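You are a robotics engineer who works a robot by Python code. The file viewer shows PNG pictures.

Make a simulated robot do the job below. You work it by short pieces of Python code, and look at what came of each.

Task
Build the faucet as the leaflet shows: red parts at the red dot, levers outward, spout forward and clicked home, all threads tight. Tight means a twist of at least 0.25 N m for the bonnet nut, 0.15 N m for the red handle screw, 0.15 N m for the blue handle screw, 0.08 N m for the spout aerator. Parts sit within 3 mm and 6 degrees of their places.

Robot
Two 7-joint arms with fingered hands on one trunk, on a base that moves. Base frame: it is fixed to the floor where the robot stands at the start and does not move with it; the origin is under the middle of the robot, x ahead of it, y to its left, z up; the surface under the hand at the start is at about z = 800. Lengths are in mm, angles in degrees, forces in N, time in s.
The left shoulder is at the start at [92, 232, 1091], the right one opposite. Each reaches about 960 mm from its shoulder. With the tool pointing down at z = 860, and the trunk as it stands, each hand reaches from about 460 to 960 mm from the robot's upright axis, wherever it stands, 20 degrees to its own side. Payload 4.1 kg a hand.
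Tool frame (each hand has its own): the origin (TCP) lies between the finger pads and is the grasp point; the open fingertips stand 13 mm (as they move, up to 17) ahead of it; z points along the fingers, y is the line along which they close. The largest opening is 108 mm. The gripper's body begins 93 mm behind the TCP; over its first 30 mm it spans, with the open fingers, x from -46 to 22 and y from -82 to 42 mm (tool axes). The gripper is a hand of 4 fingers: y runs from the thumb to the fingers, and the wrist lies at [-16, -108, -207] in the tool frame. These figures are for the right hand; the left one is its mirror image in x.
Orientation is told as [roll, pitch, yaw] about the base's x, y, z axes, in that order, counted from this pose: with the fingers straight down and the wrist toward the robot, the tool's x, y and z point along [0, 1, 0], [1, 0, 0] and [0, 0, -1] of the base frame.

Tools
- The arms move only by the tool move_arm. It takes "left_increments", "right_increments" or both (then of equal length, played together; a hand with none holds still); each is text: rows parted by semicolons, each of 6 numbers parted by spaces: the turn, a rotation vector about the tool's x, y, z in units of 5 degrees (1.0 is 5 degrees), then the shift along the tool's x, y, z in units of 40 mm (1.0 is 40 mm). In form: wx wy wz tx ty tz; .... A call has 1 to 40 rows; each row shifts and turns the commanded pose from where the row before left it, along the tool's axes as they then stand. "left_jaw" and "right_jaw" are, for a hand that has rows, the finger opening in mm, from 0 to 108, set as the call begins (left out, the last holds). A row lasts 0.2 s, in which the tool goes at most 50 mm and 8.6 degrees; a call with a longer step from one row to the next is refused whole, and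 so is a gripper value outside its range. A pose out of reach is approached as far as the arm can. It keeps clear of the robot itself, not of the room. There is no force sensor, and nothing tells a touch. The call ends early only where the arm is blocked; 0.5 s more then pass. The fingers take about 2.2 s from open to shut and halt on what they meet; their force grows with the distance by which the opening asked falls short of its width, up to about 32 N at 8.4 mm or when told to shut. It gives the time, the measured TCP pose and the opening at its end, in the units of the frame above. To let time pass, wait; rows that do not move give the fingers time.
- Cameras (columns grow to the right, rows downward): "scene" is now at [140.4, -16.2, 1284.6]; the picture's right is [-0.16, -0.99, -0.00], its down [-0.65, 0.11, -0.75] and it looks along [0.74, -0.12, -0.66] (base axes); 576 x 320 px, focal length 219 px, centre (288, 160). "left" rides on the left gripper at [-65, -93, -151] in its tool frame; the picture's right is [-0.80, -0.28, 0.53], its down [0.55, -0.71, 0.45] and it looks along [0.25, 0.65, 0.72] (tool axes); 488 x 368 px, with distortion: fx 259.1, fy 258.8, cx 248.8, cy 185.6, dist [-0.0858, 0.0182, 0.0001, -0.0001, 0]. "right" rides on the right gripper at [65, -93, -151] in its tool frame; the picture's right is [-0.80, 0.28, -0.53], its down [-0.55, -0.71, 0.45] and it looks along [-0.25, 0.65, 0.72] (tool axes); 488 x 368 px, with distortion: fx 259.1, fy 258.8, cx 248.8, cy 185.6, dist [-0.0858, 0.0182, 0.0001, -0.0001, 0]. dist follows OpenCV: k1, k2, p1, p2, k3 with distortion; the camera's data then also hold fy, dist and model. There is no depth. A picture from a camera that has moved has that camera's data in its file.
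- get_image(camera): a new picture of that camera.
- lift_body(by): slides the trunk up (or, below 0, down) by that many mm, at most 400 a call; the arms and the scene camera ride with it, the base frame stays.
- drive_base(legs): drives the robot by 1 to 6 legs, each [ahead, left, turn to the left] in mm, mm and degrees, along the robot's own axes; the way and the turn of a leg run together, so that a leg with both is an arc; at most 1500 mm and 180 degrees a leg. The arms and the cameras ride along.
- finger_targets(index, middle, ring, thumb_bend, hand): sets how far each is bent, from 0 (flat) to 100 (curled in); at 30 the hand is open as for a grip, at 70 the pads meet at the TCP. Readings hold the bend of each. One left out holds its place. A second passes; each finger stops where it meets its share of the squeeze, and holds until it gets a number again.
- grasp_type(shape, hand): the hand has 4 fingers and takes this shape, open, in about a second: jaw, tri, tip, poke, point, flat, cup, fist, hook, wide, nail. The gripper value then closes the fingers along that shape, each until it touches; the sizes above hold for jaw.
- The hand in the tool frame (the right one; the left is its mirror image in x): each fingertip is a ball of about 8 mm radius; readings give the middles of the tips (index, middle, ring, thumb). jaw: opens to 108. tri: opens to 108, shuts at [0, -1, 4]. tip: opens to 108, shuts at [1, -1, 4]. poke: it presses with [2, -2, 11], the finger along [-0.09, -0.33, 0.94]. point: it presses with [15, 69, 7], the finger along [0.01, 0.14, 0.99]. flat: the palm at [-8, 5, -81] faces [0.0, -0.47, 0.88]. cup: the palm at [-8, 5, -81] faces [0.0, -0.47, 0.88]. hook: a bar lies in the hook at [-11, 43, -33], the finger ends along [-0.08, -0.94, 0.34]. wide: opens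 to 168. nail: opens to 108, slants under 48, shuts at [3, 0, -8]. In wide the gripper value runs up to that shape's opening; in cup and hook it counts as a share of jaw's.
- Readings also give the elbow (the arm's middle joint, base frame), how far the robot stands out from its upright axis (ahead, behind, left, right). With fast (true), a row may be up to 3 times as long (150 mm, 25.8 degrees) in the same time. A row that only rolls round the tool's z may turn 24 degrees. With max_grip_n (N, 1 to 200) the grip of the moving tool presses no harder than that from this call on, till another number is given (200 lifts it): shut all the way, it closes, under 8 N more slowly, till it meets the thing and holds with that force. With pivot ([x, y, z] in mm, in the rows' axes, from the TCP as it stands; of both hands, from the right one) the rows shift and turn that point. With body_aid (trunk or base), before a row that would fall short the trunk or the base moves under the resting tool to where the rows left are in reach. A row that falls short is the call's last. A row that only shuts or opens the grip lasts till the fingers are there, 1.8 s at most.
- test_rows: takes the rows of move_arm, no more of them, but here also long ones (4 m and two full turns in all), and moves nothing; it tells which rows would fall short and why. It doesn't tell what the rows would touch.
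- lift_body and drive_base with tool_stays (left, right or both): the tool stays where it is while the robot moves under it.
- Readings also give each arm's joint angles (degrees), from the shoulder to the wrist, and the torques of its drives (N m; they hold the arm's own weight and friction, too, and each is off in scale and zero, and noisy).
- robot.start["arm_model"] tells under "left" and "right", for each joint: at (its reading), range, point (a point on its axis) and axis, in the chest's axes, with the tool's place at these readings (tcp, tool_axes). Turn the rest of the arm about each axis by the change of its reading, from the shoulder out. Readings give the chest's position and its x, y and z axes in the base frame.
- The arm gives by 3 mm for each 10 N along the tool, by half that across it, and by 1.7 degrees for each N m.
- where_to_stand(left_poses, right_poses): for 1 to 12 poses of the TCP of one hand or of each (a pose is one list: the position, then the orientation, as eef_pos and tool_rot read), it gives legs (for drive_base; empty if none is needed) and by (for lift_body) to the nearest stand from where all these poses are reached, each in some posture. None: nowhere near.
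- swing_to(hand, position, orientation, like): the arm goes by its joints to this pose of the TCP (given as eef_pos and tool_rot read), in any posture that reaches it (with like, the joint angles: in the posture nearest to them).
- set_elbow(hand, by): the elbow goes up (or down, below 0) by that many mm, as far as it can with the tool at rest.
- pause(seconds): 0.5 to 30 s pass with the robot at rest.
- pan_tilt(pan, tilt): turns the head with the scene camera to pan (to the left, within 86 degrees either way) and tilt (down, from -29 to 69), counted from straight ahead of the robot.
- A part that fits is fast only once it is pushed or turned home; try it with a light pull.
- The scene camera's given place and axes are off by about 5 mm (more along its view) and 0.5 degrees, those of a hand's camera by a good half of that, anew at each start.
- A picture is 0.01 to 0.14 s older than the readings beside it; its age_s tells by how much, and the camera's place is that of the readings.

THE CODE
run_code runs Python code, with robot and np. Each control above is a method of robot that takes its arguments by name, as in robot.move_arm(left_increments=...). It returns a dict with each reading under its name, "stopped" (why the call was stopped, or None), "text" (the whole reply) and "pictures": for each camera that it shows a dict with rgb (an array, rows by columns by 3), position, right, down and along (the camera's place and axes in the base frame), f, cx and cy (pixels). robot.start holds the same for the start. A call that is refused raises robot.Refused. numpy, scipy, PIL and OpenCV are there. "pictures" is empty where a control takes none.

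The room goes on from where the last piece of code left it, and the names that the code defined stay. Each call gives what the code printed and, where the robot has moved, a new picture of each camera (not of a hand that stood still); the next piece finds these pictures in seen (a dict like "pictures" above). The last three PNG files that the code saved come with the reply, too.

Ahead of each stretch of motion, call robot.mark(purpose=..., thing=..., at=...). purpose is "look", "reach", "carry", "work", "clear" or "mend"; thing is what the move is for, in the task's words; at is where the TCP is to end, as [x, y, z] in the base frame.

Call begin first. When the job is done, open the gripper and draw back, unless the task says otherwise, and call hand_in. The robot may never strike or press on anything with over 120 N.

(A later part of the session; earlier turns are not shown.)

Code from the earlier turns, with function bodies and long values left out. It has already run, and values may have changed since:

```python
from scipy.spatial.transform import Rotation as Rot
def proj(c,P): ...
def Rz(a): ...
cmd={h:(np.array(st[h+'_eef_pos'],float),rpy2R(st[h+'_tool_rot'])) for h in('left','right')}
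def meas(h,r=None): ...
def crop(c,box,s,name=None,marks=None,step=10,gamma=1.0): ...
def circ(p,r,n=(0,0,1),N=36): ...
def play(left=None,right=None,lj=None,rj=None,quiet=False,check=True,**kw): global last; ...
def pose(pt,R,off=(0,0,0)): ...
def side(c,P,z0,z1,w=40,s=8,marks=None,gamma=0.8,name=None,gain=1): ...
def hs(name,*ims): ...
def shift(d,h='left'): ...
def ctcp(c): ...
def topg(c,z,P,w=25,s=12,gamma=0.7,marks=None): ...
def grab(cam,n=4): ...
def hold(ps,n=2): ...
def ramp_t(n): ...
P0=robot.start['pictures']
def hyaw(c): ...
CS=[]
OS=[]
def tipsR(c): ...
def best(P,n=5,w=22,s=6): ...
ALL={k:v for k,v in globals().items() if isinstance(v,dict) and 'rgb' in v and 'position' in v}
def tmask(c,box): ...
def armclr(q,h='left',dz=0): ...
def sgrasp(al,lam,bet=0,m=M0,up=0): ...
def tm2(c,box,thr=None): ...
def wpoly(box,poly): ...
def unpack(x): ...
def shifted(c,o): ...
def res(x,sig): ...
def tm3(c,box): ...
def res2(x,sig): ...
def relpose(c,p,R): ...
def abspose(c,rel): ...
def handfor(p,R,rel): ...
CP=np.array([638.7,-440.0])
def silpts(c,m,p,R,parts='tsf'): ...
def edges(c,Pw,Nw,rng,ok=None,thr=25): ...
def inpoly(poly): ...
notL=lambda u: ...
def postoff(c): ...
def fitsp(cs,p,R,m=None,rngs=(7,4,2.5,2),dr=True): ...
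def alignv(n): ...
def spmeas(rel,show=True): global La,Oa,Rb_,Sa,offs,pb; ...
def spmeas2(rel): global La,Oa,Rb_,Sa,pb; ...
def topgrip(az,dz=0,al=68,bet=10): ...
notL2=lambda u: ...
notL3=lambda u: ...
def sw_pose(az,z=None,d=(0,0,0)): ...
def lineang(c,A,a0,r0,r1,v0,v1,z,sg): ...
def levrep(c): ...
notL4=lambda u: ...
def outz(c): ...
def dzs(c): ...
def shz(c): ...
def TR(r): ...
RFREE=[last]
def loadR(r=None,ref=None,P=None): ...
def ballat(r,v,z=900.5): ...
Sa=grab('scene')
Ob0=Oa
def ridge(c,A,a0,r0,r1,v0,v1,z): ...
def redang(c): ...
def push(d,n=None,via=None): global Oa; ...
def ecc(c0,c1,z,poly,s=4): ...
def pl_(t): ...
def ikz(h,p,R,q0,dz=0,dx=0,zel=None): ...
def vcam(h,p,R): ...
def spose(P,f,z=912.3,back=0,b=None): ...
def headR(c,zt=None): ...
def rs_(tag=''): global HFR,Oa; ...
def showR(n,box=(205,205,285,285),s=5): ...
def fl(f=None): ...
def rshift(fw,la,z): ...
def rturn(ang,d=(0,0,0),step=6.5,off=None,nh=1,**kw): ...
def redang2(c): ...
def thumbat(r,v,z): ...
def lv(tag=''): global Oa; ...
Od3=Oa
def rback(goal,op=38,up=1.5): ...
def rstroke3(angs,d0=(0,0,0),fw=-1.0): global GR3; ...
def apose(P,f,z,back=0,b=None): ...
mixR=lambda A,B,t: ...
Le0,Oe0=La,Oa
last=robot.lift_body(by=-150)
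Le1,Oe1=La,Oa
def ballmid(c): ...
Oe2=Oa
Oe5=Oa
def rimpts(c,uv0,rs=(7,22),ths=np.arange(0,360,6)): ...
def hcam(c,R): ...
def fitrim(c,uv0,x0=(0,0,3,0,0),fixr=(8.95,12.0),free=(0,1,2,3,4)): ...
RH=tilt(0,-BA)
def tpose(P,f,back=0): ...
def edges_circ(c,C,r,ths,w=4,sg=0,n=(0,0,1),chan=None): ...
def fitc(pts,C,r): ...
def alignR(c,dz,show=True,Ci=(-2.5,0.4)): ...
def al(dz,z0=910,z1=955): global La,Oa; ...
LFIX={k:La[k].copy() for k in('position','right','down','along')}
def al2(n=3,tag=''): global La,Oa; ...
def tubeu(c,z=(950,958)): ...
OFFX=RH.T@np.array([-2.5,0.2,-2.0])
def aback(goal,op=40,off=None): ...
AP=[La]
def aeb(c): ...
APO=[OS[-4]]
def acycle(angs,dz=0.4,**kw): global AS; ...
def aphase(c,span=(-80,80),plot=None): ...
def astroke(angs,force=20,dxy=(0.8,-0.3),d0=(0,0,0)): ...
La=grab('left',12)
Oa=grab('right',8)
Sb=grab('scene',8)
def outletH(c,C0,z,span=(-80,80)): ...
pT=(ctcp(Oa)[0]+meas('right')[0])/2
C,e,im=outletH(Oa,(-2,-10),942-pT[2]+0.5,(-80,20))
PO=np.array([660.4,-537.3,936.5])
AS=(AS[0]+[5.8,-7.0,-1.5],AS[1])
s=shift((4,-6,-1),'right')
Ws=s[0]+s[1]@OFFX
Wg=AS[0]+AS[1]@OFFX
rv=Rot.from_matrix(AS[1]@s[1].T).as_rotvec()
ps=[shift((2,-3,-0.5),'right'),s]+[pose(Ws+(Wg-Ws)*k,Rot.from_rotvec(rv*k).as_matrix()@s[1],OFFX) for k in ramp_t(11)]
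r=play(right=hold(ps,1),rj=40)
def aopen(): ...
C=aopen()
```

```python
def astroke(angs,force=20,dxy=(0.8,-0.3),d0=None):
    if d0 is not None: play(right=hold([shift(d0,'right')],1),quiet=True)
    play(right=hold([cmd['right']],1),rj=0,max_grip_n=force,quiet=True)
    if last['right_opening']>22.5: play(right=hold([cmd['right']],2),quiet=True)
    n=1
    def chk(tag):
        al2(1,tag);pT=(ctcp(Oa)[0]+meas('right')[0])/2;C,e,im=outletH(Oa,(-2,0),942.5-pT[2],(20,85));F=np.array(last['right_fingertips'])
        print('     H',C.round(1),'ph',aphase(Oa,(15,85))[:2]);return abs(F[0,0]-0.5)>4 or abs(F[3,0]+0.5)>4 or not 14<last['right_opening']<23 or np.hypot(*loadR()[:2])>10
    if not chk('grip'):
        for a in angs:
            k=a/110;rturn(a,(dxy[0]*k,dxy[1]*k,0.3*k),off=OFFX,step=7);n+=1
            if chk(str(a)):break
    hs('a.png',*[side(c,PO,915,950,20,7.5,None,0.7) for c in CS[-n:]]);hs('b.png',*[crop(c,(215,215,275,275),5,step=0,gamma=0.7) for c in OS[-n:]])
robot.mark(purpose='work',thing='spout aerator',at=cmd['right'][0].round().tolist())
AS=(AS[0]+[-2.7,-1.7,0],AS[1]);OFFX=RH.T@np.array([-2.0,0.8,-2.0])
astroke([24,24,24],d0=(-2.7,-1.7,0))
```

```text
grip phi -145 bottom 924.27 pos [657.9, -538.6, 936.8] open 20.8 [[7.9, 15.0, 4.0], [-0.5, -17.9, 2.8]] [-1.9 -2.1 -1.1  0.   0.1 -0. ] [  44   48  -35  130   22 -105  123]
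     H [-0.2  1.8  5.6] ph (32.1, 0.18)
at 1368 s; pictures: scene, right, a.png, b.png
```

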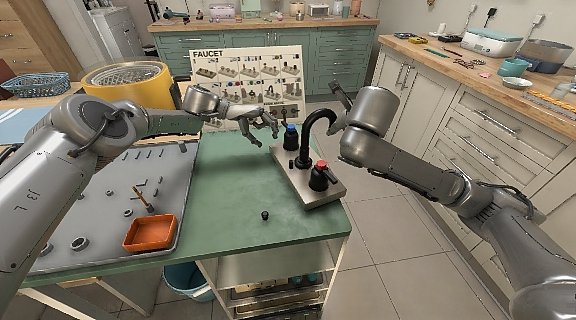

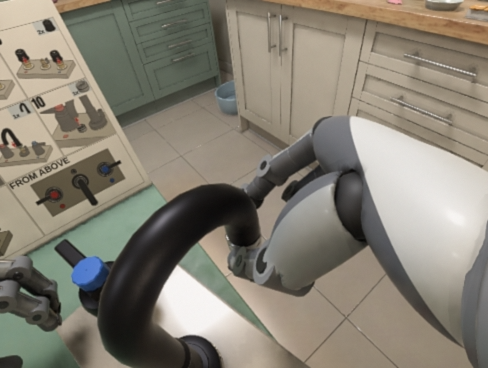

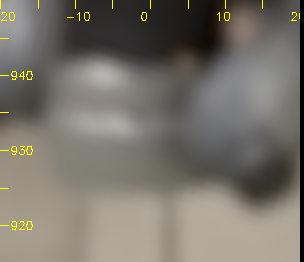

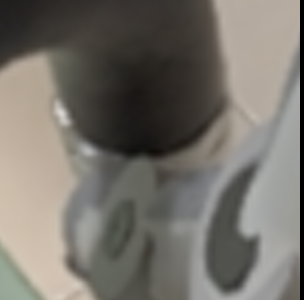

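```python
robot.mark(purpose='mend',thing='spout aerator',at=cmd['right'][0].round().tolist())
play(right=hold([cmd['right']],1),rj=36,quiet=True)
d0=rshift(0.8,2.4,-1.0);play(right=hold([shift(d0,'right')],1),quiet=True);AS=(AS[0]+d0,AS[1]);RFREE.append(last);C=aopen()
```

```text
open phi -145 bottom 924.51 pos [659.7, -541.0, 935.8] open 33.8 [[-0.6, 26.3, 5.1], [-2.1, -26.6, 3.8]] [-0.  0. -0. -0.  0. -0.] [  44   48  -35  129   22 -105  122]
outlet in H [-2.6 -0.   6.5] 0.13 world [ 658.3 -539.6  942.5] phase (28.7, 0.13, 0.1, array([-2.1,  0.2])) (25.9, 0.18, 0.09, array([-2.2,  0.3])) heights [924.51, 924.51]
at 1370 s; pictures: scene, right, b.png, a.png
```

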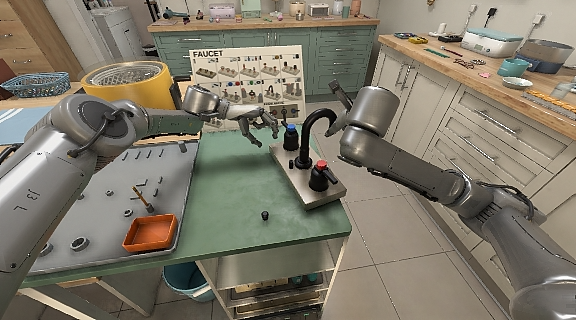

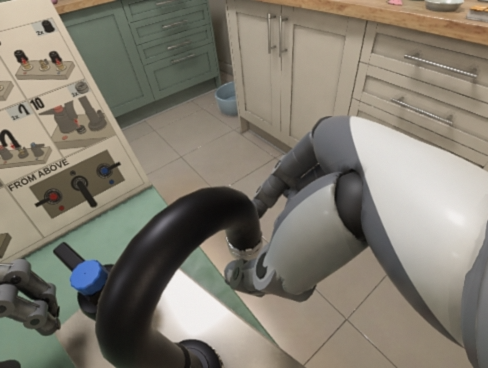

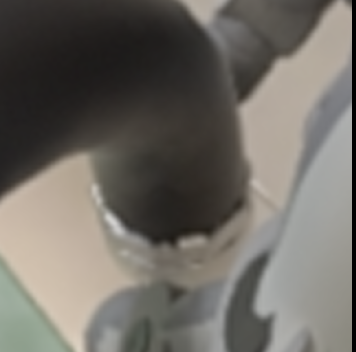

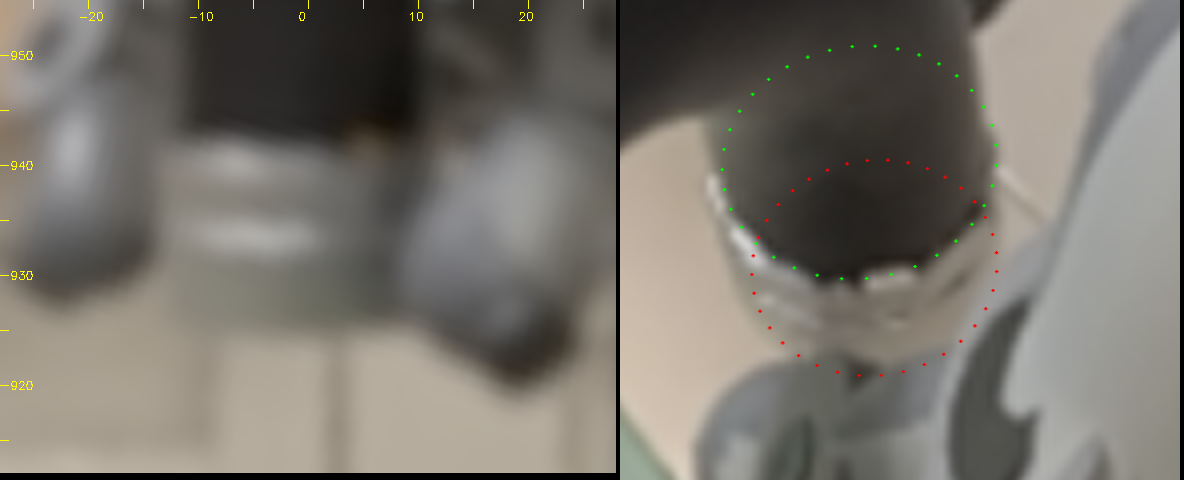

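```python
robot.mark(purpose='work',thing='spout aerator',at=cmd['right'][0].round().tolist())
OFFX=RH.T@np.array([-2.5,0.3,-2.0])
astroke([18,18],force=14)
```

```text
grip phi -145 bottom 924.5 pos [659.5, -540.5, 935.8] open 17.7 [[-0.1, 14.9, 3.3], [0.1, -21.4, 2.9]] [ 2.2 -1.7  0.3 -0.  -0.1  0.1] [  44   48  -35  129   22 -105  122]
     H [-2.4  0.   6.5] ph (21.8, 0.21)
18 phi -127 bottom 924.81 pos [659.7, -541.1, 934.1] open 18.4 [[2.5, 15.1, 4.0], [-0.7, -20.6, 3.0]] [-1.3 -1.5 -0.6 -0.1 -0.1 -0. ] [ 39  54 -29 129  33 -87 108]
     H [-1.9  0.6  7.4] ph (4.9, 0.21)
18 phi -109 bottom 924.61 pos [659.5, -540.0, 934.6] open 18.9 [[2.5, 15.1, 4.0], [-0.7, -20.6, 3.0]] [ 1.  -1.   0.5 -0.  -0.1 -0. ] [ 37  59 -25 125  48 -71  90]
     H [-1.8  0.3  7.8] ph (19.5, 0.15)
at 1375 s; pictures: scene, right, a.png, b.png
```

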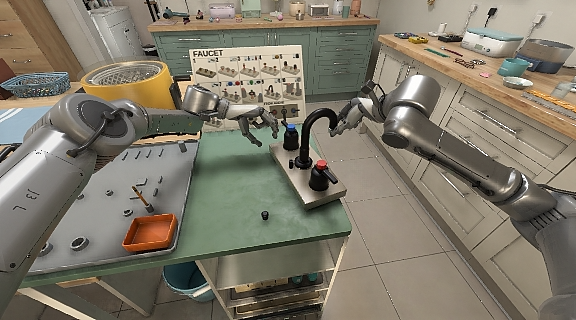

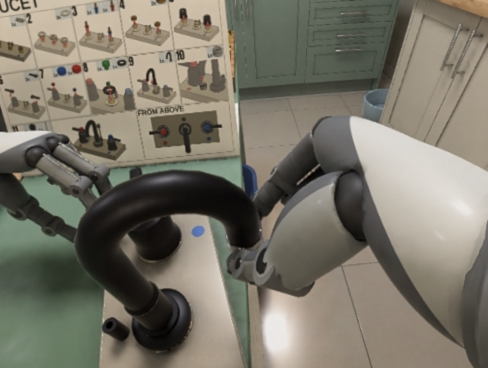

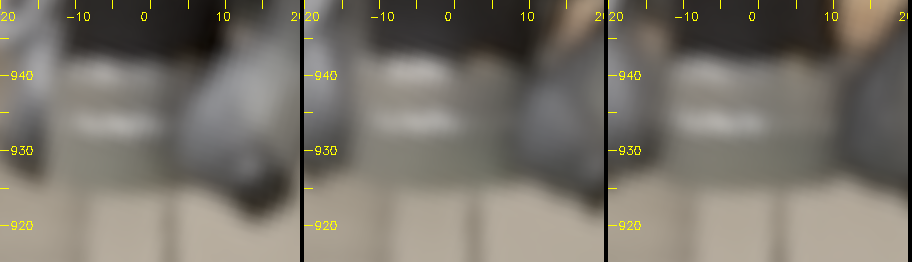

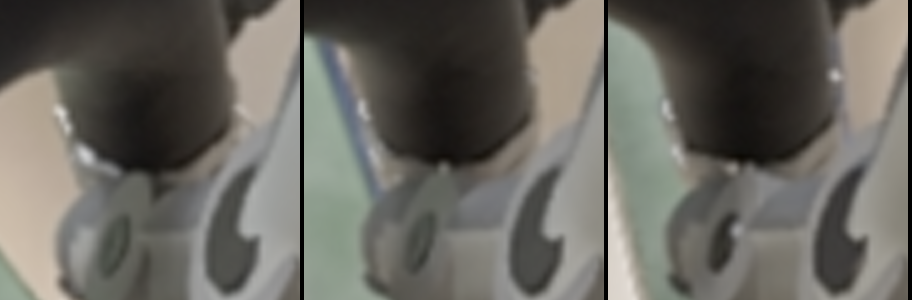

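```python
def acont(angs,dxy=(0.8,-0.3),**kw):
    n=1
    for a in angs:
        k=a/110;rturn(a,(dxy[0]*k,dxy[1]*k,0.3*k),off=OFFX,step=7,**kw);n+=1
        al2(1,str(a));pT=(ctcp(Oa)[0]+meas('right')[0])/2;C,e,im=outletH(Oa,(-2,0),942.5-pT[2],(20,85));F=np.array(last['right_fingertips']);p_=aphase(Oa,(15,85))
        print('     H',C.round(1),'ph',p_[:2],'in hand',round((p_[0]-hyaw(Oa))%36,1))
        if abs(F[0,0]-0.5)>4.5 or abs(F[3,0]+0.5)>4 or not 14<last['right_opening']<23 or np.hypot(*loadR()[:2])>10:break
    hs('a.png',*[side(c,PO,915,950,20,7.5,None,0.7) for c in CS[-n:]]);hs('b.png',*[crop(c,(215,215,275,275),5,step=0,gamma=0.7) for c in OS[-n:]])
print([round((aphase(c,(15,85))[0]-hyaw(c))%36,1) for c in OS[-3:]])
acont([25,25,25])
```

```text
[np.float64(4.7), np.float64(5.7), np.float64(2.5)]
25 phi -84 bottom 924.69 pos [662.1, -538.6, 934.2] open 19.1 [[2.5, 15.1, 4.0], [-0.7, -20.6, 3.0]] [-0.6  1.6 -1.6 -0.1 -0.   0.2] [ 41  62 -23 113  78 -62  55]
     H [-3.5  1.5  7.8] ph (30.2, 0.34) in hand 24.1
25 phi -59 bottom 925.11 pos [663.0, -537.2, 935.7] open 19.2 [[2.0, 16.3, 3.5], [-0.7, -20.6, 3.0]] [-0.3  2.2  0.7 -0.1 -0.   0.1] [ 49  57 -22  96 102 -74  20]
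     H [-2.1  0.   7.2] ph (16.6, 0.48) in hand 21.4
25 phi -34 bottom 924.96 pos [662.9, -536.9, 935.0] open 19.2 [[2.0, 16.3, 3.5], [-0.7, -20.6, 3.0]] [-1.2  0.8  0.3 -0.   0.   0.1] [ 60  49 -24  75 112 -94  -6]
     H [-1.7 -0.4  6.8] ph (28.5, 0.27) in hand 8.1
at 1378 s; pictures: scene, right, a.png, b.png
```

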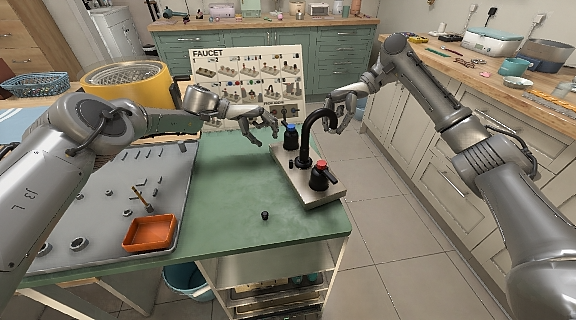

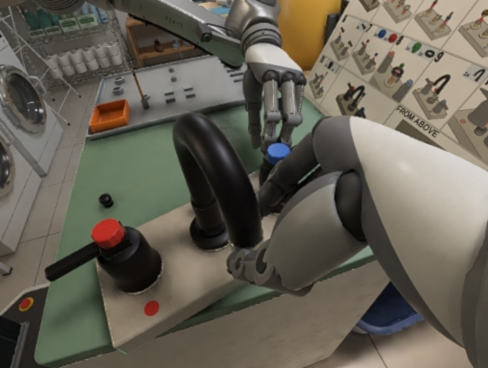

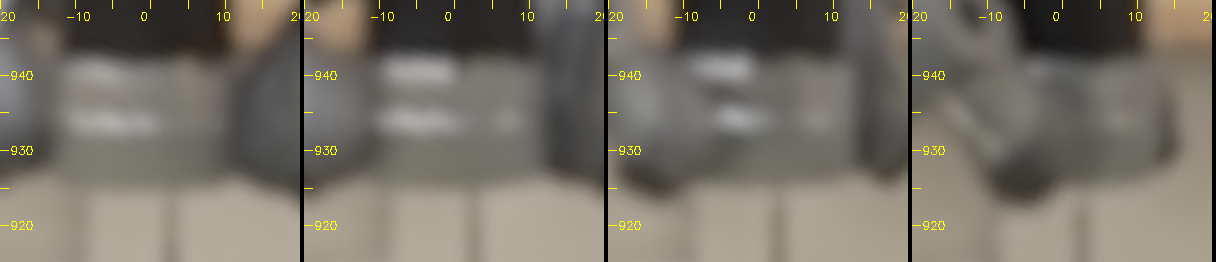

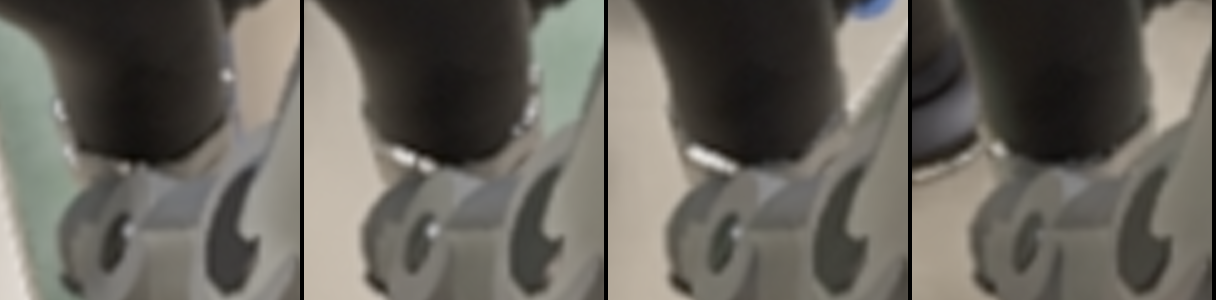

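```python
robot.mark(purpose='work',thing='spout aerator',at=AS[0].round().tolist())
AS=(AS[0]+[0,0,0.6],AS[1]);aback(AS,op=38);C=aopen()
```

```text
open phi -145 bottom 924.95 pos [661.9, -540.8, 936.9] open 38.5 [[-0.2, 26.6, 3.5], [-2.2, -27.3, 3.2]] [-0.  0. -0. -0.  0. -0.] [  45   50  -37  129   23 -104  125]
outlet in H [-2.6 -0.   4.8] 0.19 world [ 660.  -539.3  942.5] phase (24.7, 0.16, 0.13, array([-2.9, -0.2])) (23.7, 0.2, 0.08, array([-3. , -0.1])) heights [924.51, 924.95]
at 1383 s; pictures: scene, right, b.png, a.png
```

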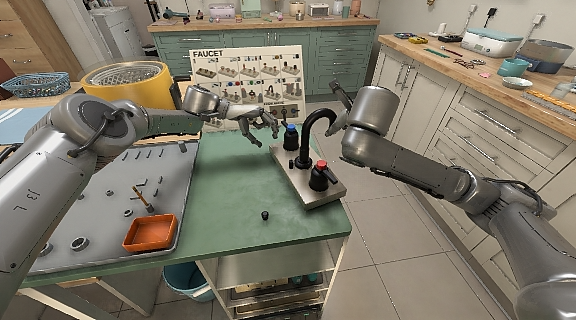

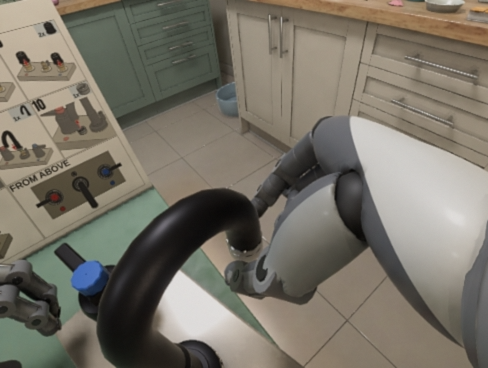

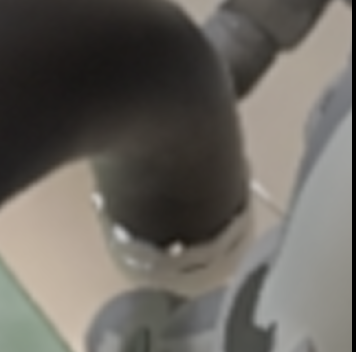

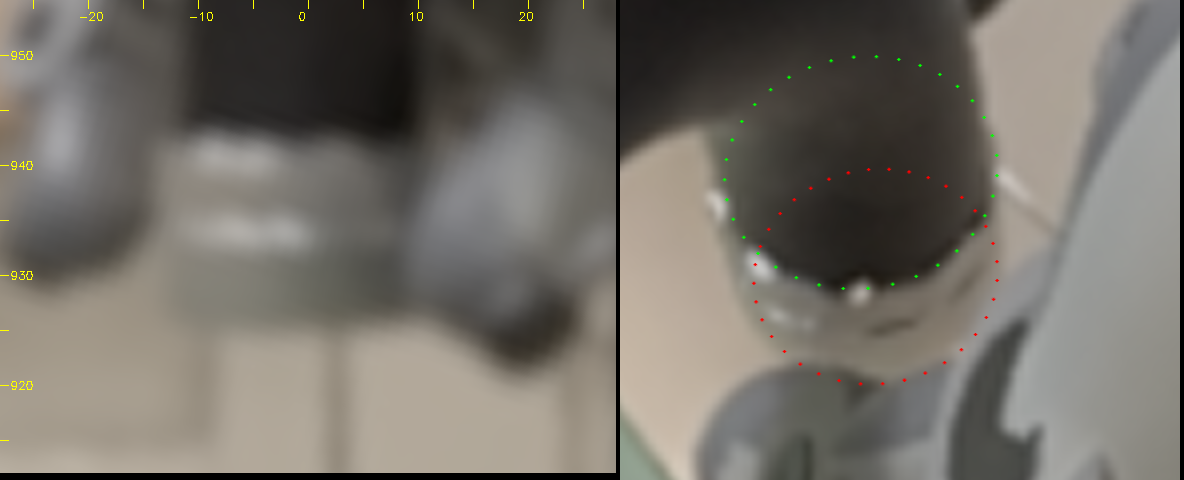

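```python
robot.mark(purpose='work',thing='spout aerator',at=cmd['right'][0].round().tolist())
astroke([18,18],force=14);print([round((aphase(c,(15,85))[0]-hyaw(c))%36,1) for c in OS[-3:]])
```

```text
grip phi -145 bottom 924.93 pos [660.9, -541.5, 934.7] open 18.8 [[1.5, 12.4, 3.6], [-1.0, -22.3, 3.1]] [-0.7  0.3  1.2  0.2 -0.1  0.3] [  45   50  -37  129   23 -104  125]
     H [-4.3 -0.3  6.8] ph (31.8, 0.3)
18 phi -127 bottom 925.04 pos [661.0, -540.5, 935.3] open 18.8 [[0.3, 14.0, 4.5], [-1.5, -21.4, 3.2]] [-3.7  0.2 -0.1  0.  -0.2  0.1] [ 40  57 -32 129  34 -85 110]
     H [-4.5  0.4  7.2] ph (15.6, 0.35)
18 phi -109 bottom 925.06 pos [661.2, -539.5, 935.4] open 18.8 [[0.3, 14.0, 4.5], [-1.5, -21.4, 3.2]] [-3.4  2.5  3.  -0.  -0.1 -0.1] [ 38  62 -28 125  49 -68  92]
     H [-4.1  0.   7. ] ph (30.4, 0.28)
[np.float64(14.8), np.float64(16.3), np.float64(13.3)]
at 1388 s; pictures: scene, right, a.png, b.png
```

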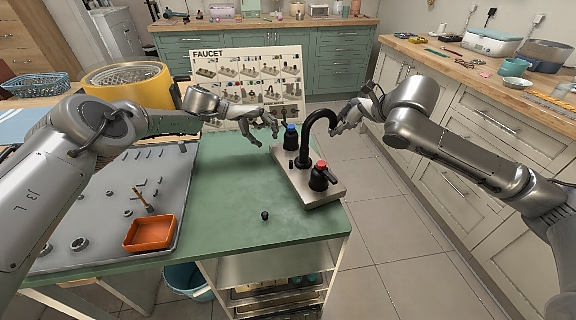

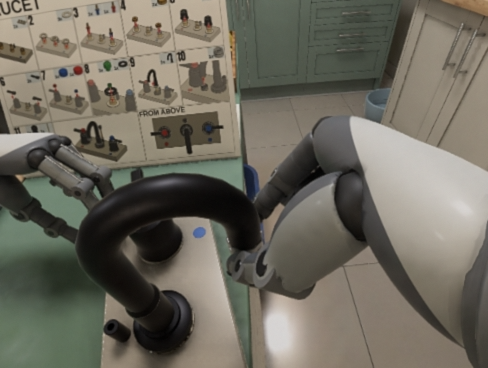

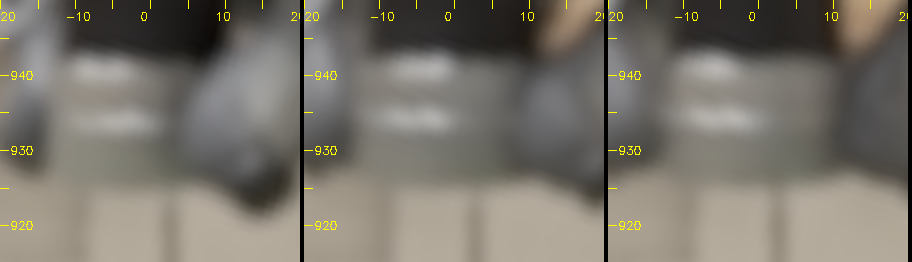

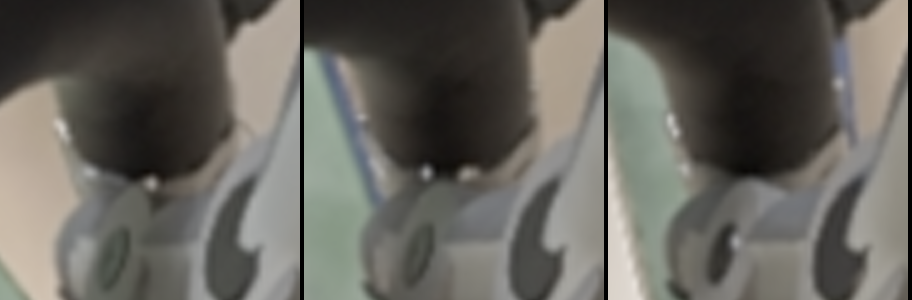

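```python
acont([18,18])
```

```text
18 phi -91 bottom 925.08 pos [663.2, -538.5, 934.1] open 18.7 [[2.0, 13.8, 3.5], [-1.5, -21.4, 3.2]] [-0.9  1.9  1.9 -0.1 -0.2 -0. ] [ 41  65 -27 117  70 -59  67]
     H [-5.6 -0.   8.1] ph (30.1, 0.5) in hand 31.3
18 phi -73 bottom 925.16 pos [664.7, -536.2, 935.1] open 18.7 [[1.4, 12.7, 3.9], [-0.9, -22.2, 3.9]] [-1.  -2.2  1.5 -0.1 -0.1  0.2] [ 46  63 -26 106  92 -62  38]
     H [-4.9 -0.4  8.1] ph (35.3, 0.15) in hand 18.4
at 1390 s; pictures: scene, right, a.png, b.png
```

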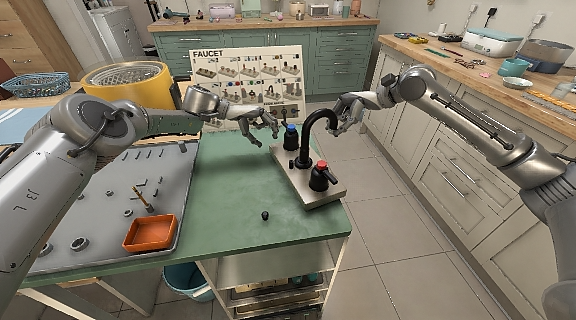

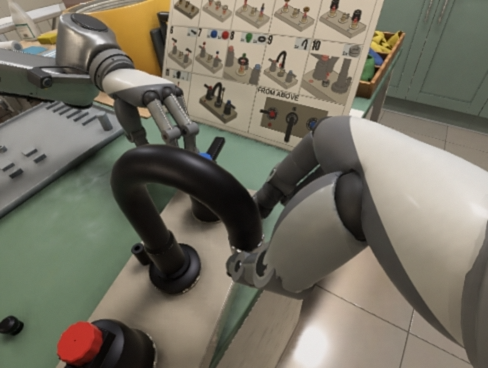

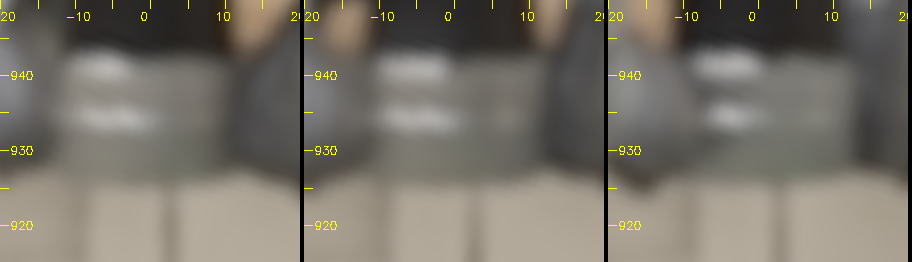

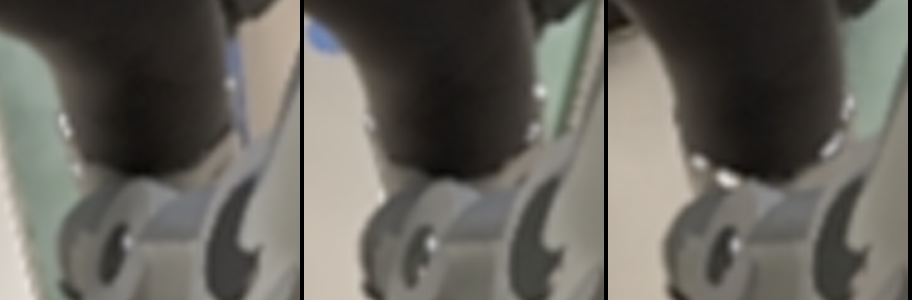

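```python
acont([18,18],dxy=(1.8,-0.8))
print('free would read',(hyaw(Oa)+15)%36)
robot.mark(purpose='work',thing='spout aerator',at=AS[0].round().tolist())
AS=(AS[0]+[-0.6,0.8,0.3],AS[1]);aback(AS,op=38);C=aopen()
n=6;hs('c.png',*[side(c,PO,915,950,17,7.5,None,0.7) for c in CS[-n:]])
```

```text
18 phi -55 bottom 925.16 pos [662.6, -535.4, 935.8] open 18.6 [[2.1, 13.1, 4.6], [-0.7, -20.3, 3.3]] [-0.5 -4.3  1.8 -0.1 -0.1  0.1] [ 52  58 -25  93 106 -74  15]
     H [-2.8 -1.6  6.5] ph (3.6, 0.29) in hand 4.6
18 phi -37 bottom 924.95 pos [662.4, -536.0, 935.8] open 17.9 [[0.6, 14.9, 5.8], [-1.1, -19.6, 2.7]] [ 0.3 -2.7 -1.5 -0.1 -0.   0.1] [ 59  51 -26  78 113 -90  -4]
     H [-0.9 -1.1  6.7] ph (2.5, 0.18) in hand 21.4
free would read 32.126352337535465
open phi -145 bottom 925.18 pos [660.7, -540.7, 936.2] open 37.9 [[0.3, 26.8, 4.8], [-1.5, -27.5, 3.0]] [-0.  0. -0.  0.  0. -0.] [  46   53  -40  130   25 -102  127]
outlet in H [-3.2 -0.8  5.7] 0.18 world [ 658.8 -539.4  942.5] phase (9.8, 0.25, 0.05, array([-3. , -0.7])) (10.3, 0.23, 0.04, array([-3.3, -0.6])) heights [924.95, 925.18]
at 1397 s; pictures: scene, right, b.png, a.png, c.png
```

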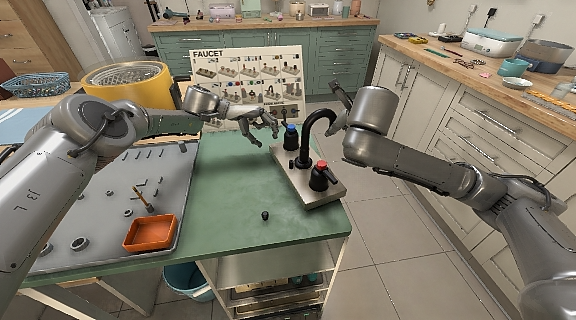

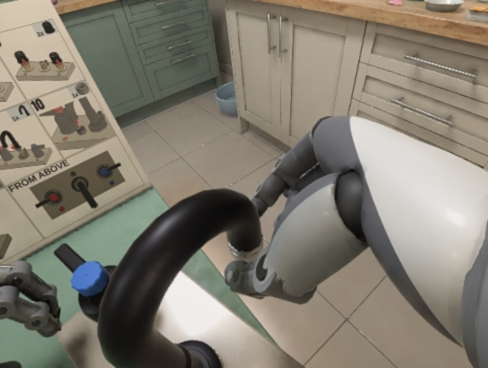

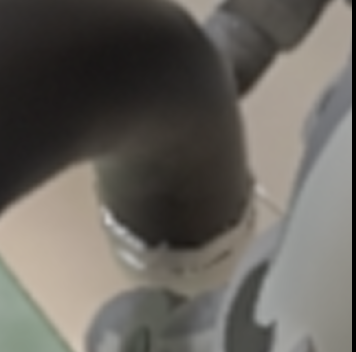

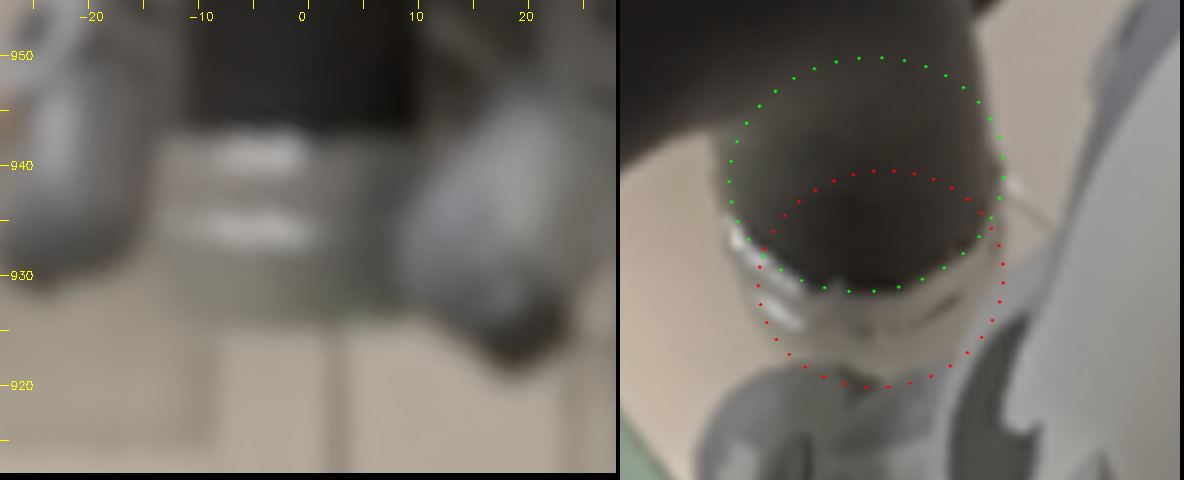

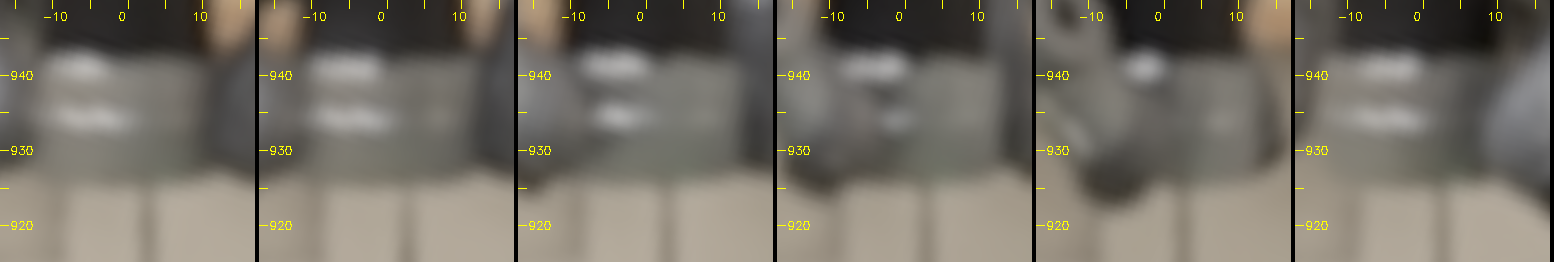

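```python
robot.mark(purpose='work',thing='spout aerator',at=cmd['right'][0].round().tolist())
astroke([],force=14)
F=np.array(last['right_fingertips'])
if abs(F[0,0]-0.5)<3:
    acont([13],rj=0,max_grip_n=24)
    acont([13])
    n=3;hs('a.png',*[side(c,PO,915,950,20,7.5,None,0.7) for c in CS[-n:]]);hs('b.png',*[crop(c,(215,215,275,275),6,step=0,gamma=0.7) for c in OS[-n:]])
```

```text
grip phi -145 bottom 925.0 pos [660.9, -540.8, 934.9] open 21.4 [[1.3, 14.6, 4.2], [-0.7, -22.6, 3.5]] [ 0.5 -0.4  1.2  0.1 -0.   0.1] [  46   53  -40  130   25 -102  127]
     H [-3.7 -0.8  6.6] ph (11.1, 0.23)
13 phi -132 bottom 925.13 pos [661.4, -539.2, 936.5] open 17.6 [[1.3, 14.6, 4.2], [-1.0, -21.3, 2.8]] [-1.5  0.3  3.6  0.1  0.   0.5] [ 43  58 -36 130  31 -88 118]
     H [-3.4 -0.8  6.5] ph (14.2, 0.24) in hand 20.5
13 phi -119 bottom 925.45 pos [662.4, -536.8, 936.3] open 15.6 [[1.4, 13.5, 4.1], [-0.5, -20.5, 2.7]] [-5.5 -3.5  4.3 -0.  -0.1  0.1] [ 40  62 -33 128  39 -75 105]
     H [-2.  -3.5  6.6] ph (18.7, 0.29) in hand 11.9
at 1401 s; pictures: scene, right, a.png, b.png
```

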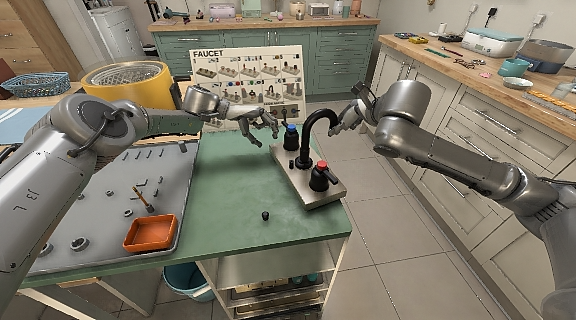

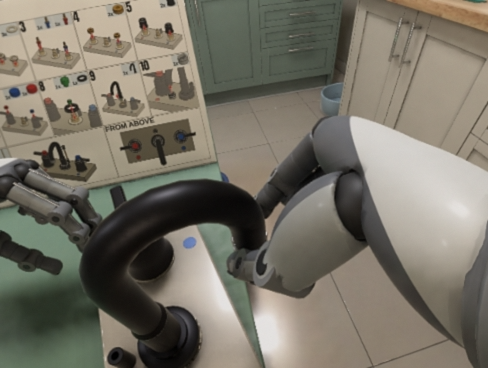

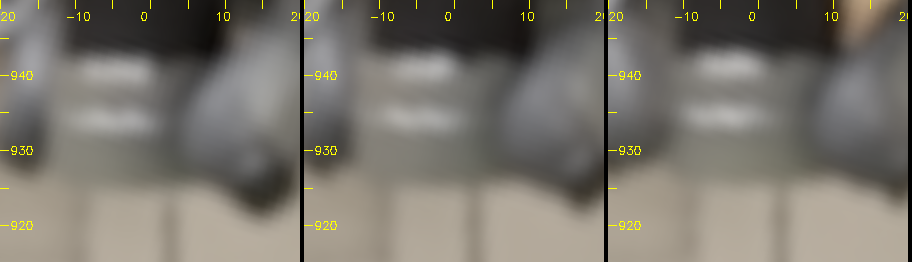

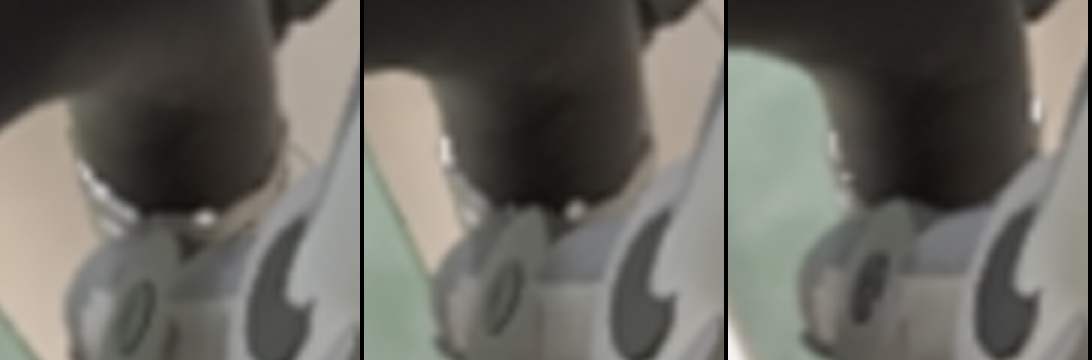

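```python
Prod=np.array([555,-16,860.])
out=[]
for k,c in list(ALL.items())+[('Oe0',Oe0),('Oe1',Oe1),('Oe2',Oe2),('Oe5',Oe5),('Ob0',Ob0)]:
    try:
        uv=proj(c,Prod);H,W=c['rgb'].shape[:2]
        if 15<uv[0]<W-15 and 15<uv[1]<H-15 and (Prod-c['position'])@c['along']>0: out.append((np.linalg.norm(c['position']-Prod),k,c))
    except Exception: pass
out.sort(key=lambda t:t[0]);print([(k,int(d),c['position'].round().tolist()) for d,k,c in out[:10]])
hs('a.png',*[side(c,Prod,800,910,18,6,None,0.7) for d,k,c in out[:5]]+[side(c,Prod,800,910,18,6,None,0.7) for c in(Oe1,Oe2)])
hs('b.png',*best(np.array([487,-317,811.]),4,16,9),side(Oe2,np.array([489,-320,811.]),795,827,16,9,None,0.7))
c=OS[-6];hs('c.png',crop(Od3,(160,60,230,125),9,step=0,gamma=0.9),crop(CS[0] if False else OS[-4],(0,100,120,200),6,step=0))
```

```text
[('L4', 184, [623.0, 110.0, 976.0]), ('L5', 186, [625.0, 118.0, 970.0]), ('L6', 200, [623.0, 127.0, 982.0]), ('Lc', 214, [499.0, 154.0, 979.0]), ('L3', 219, [615.0, 123.0, 1019.0]), ('C3', 219, [371.0, 34.0, 968.0]), ('C4', 219, [371.0, 34.0, 968.0]), ('Lr', 237, [500.0, 159.0, 1010.0]), ('C2', 238, [367.0, 35.0, 997.0]), ('Oe2', 355, [426.0, -325.0, 980.0])]
[('L2', 245), ('Lg0', 321), ('O1', 515), ('O2', 515)]
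at 1401 s; pictures: a.png, b.png, c.png
```

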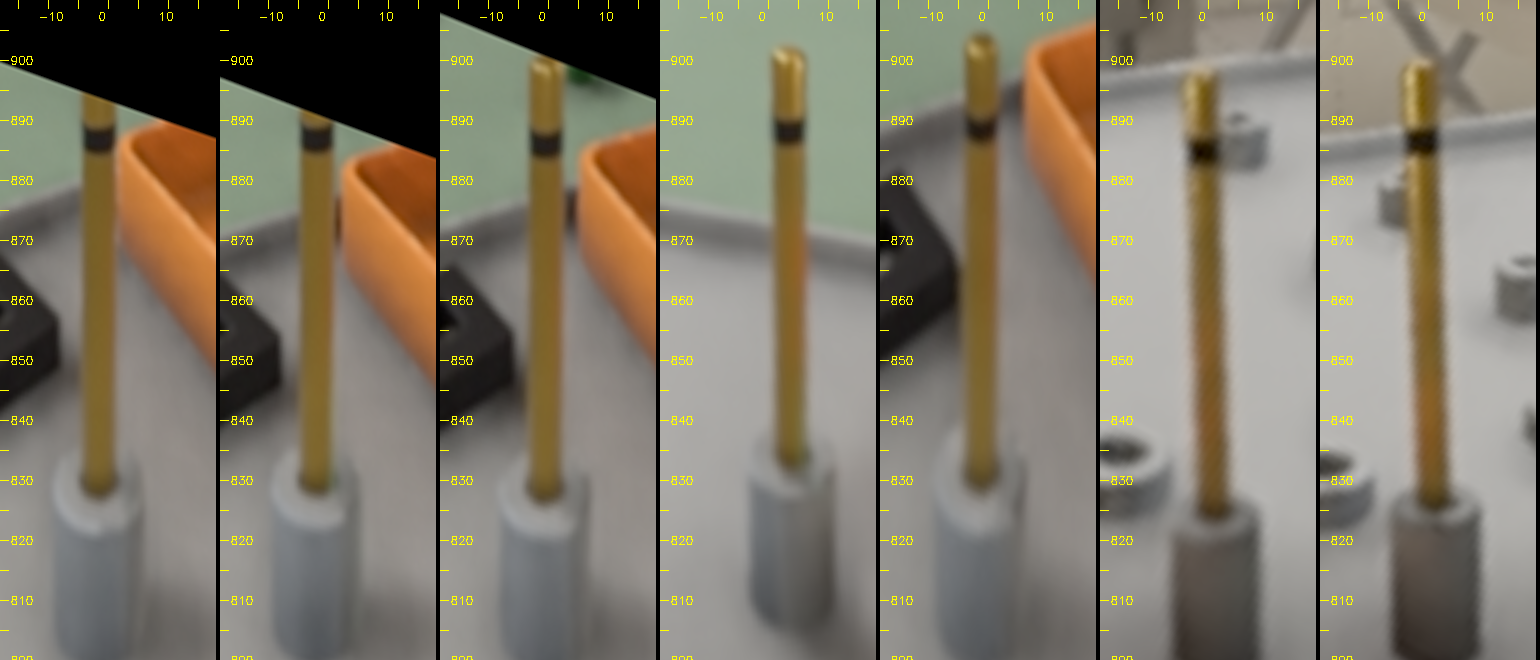

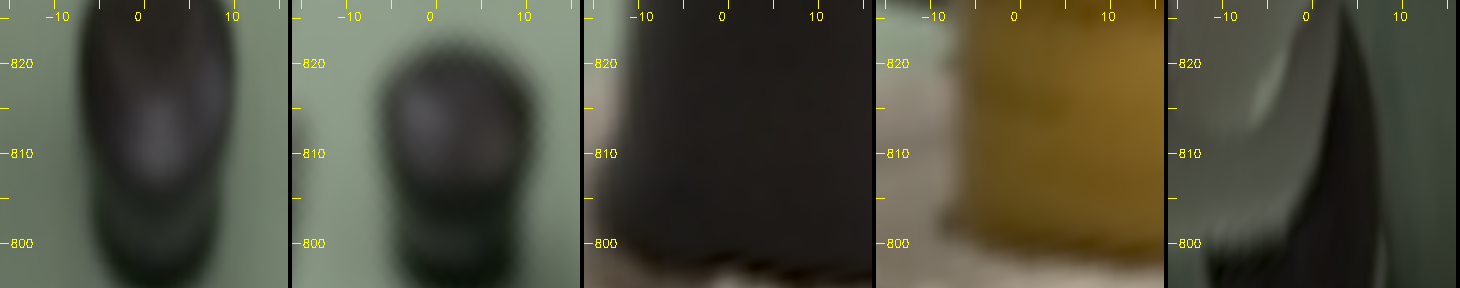

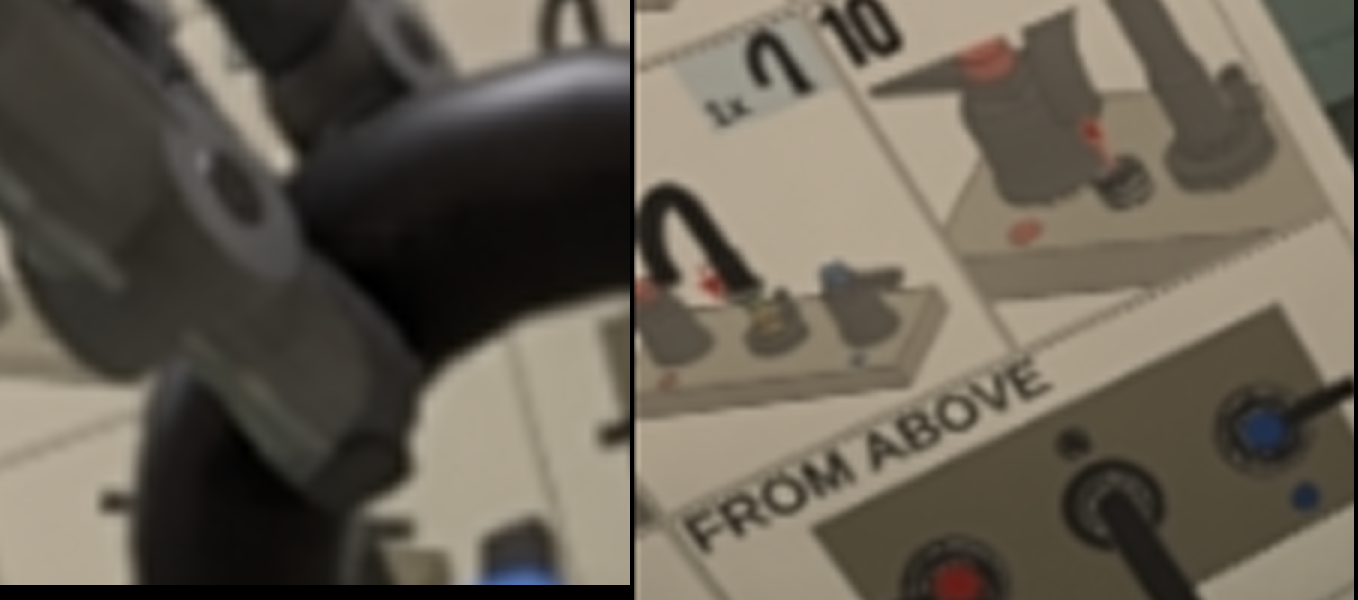

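```python
cands=[(i,c) for i,c in enumerate(OS[-45:]) if abs(hyaw(c)+10)<16]
print([(i,round(hyaw(c))) for i,c in cands])
c=cands[0][1];hs('a.png',crop(c,(60,85,200,160),9,step=10,gamma=1.0))
hs('b.png',crop(Oe0,(330,60,488,160),8,step=10,gamma=1.0))
hs('c.png',crop(Sa,(198,100,268,135),16,step=10,gamma=1.0))
```

```text
[(5, 1), (9, 1), (13, 1), (17, -24), (22, -18), (29, -19), (36, -19), (37, -1)]
at 1401 s; pictures: a.png, b.png, c.png
```

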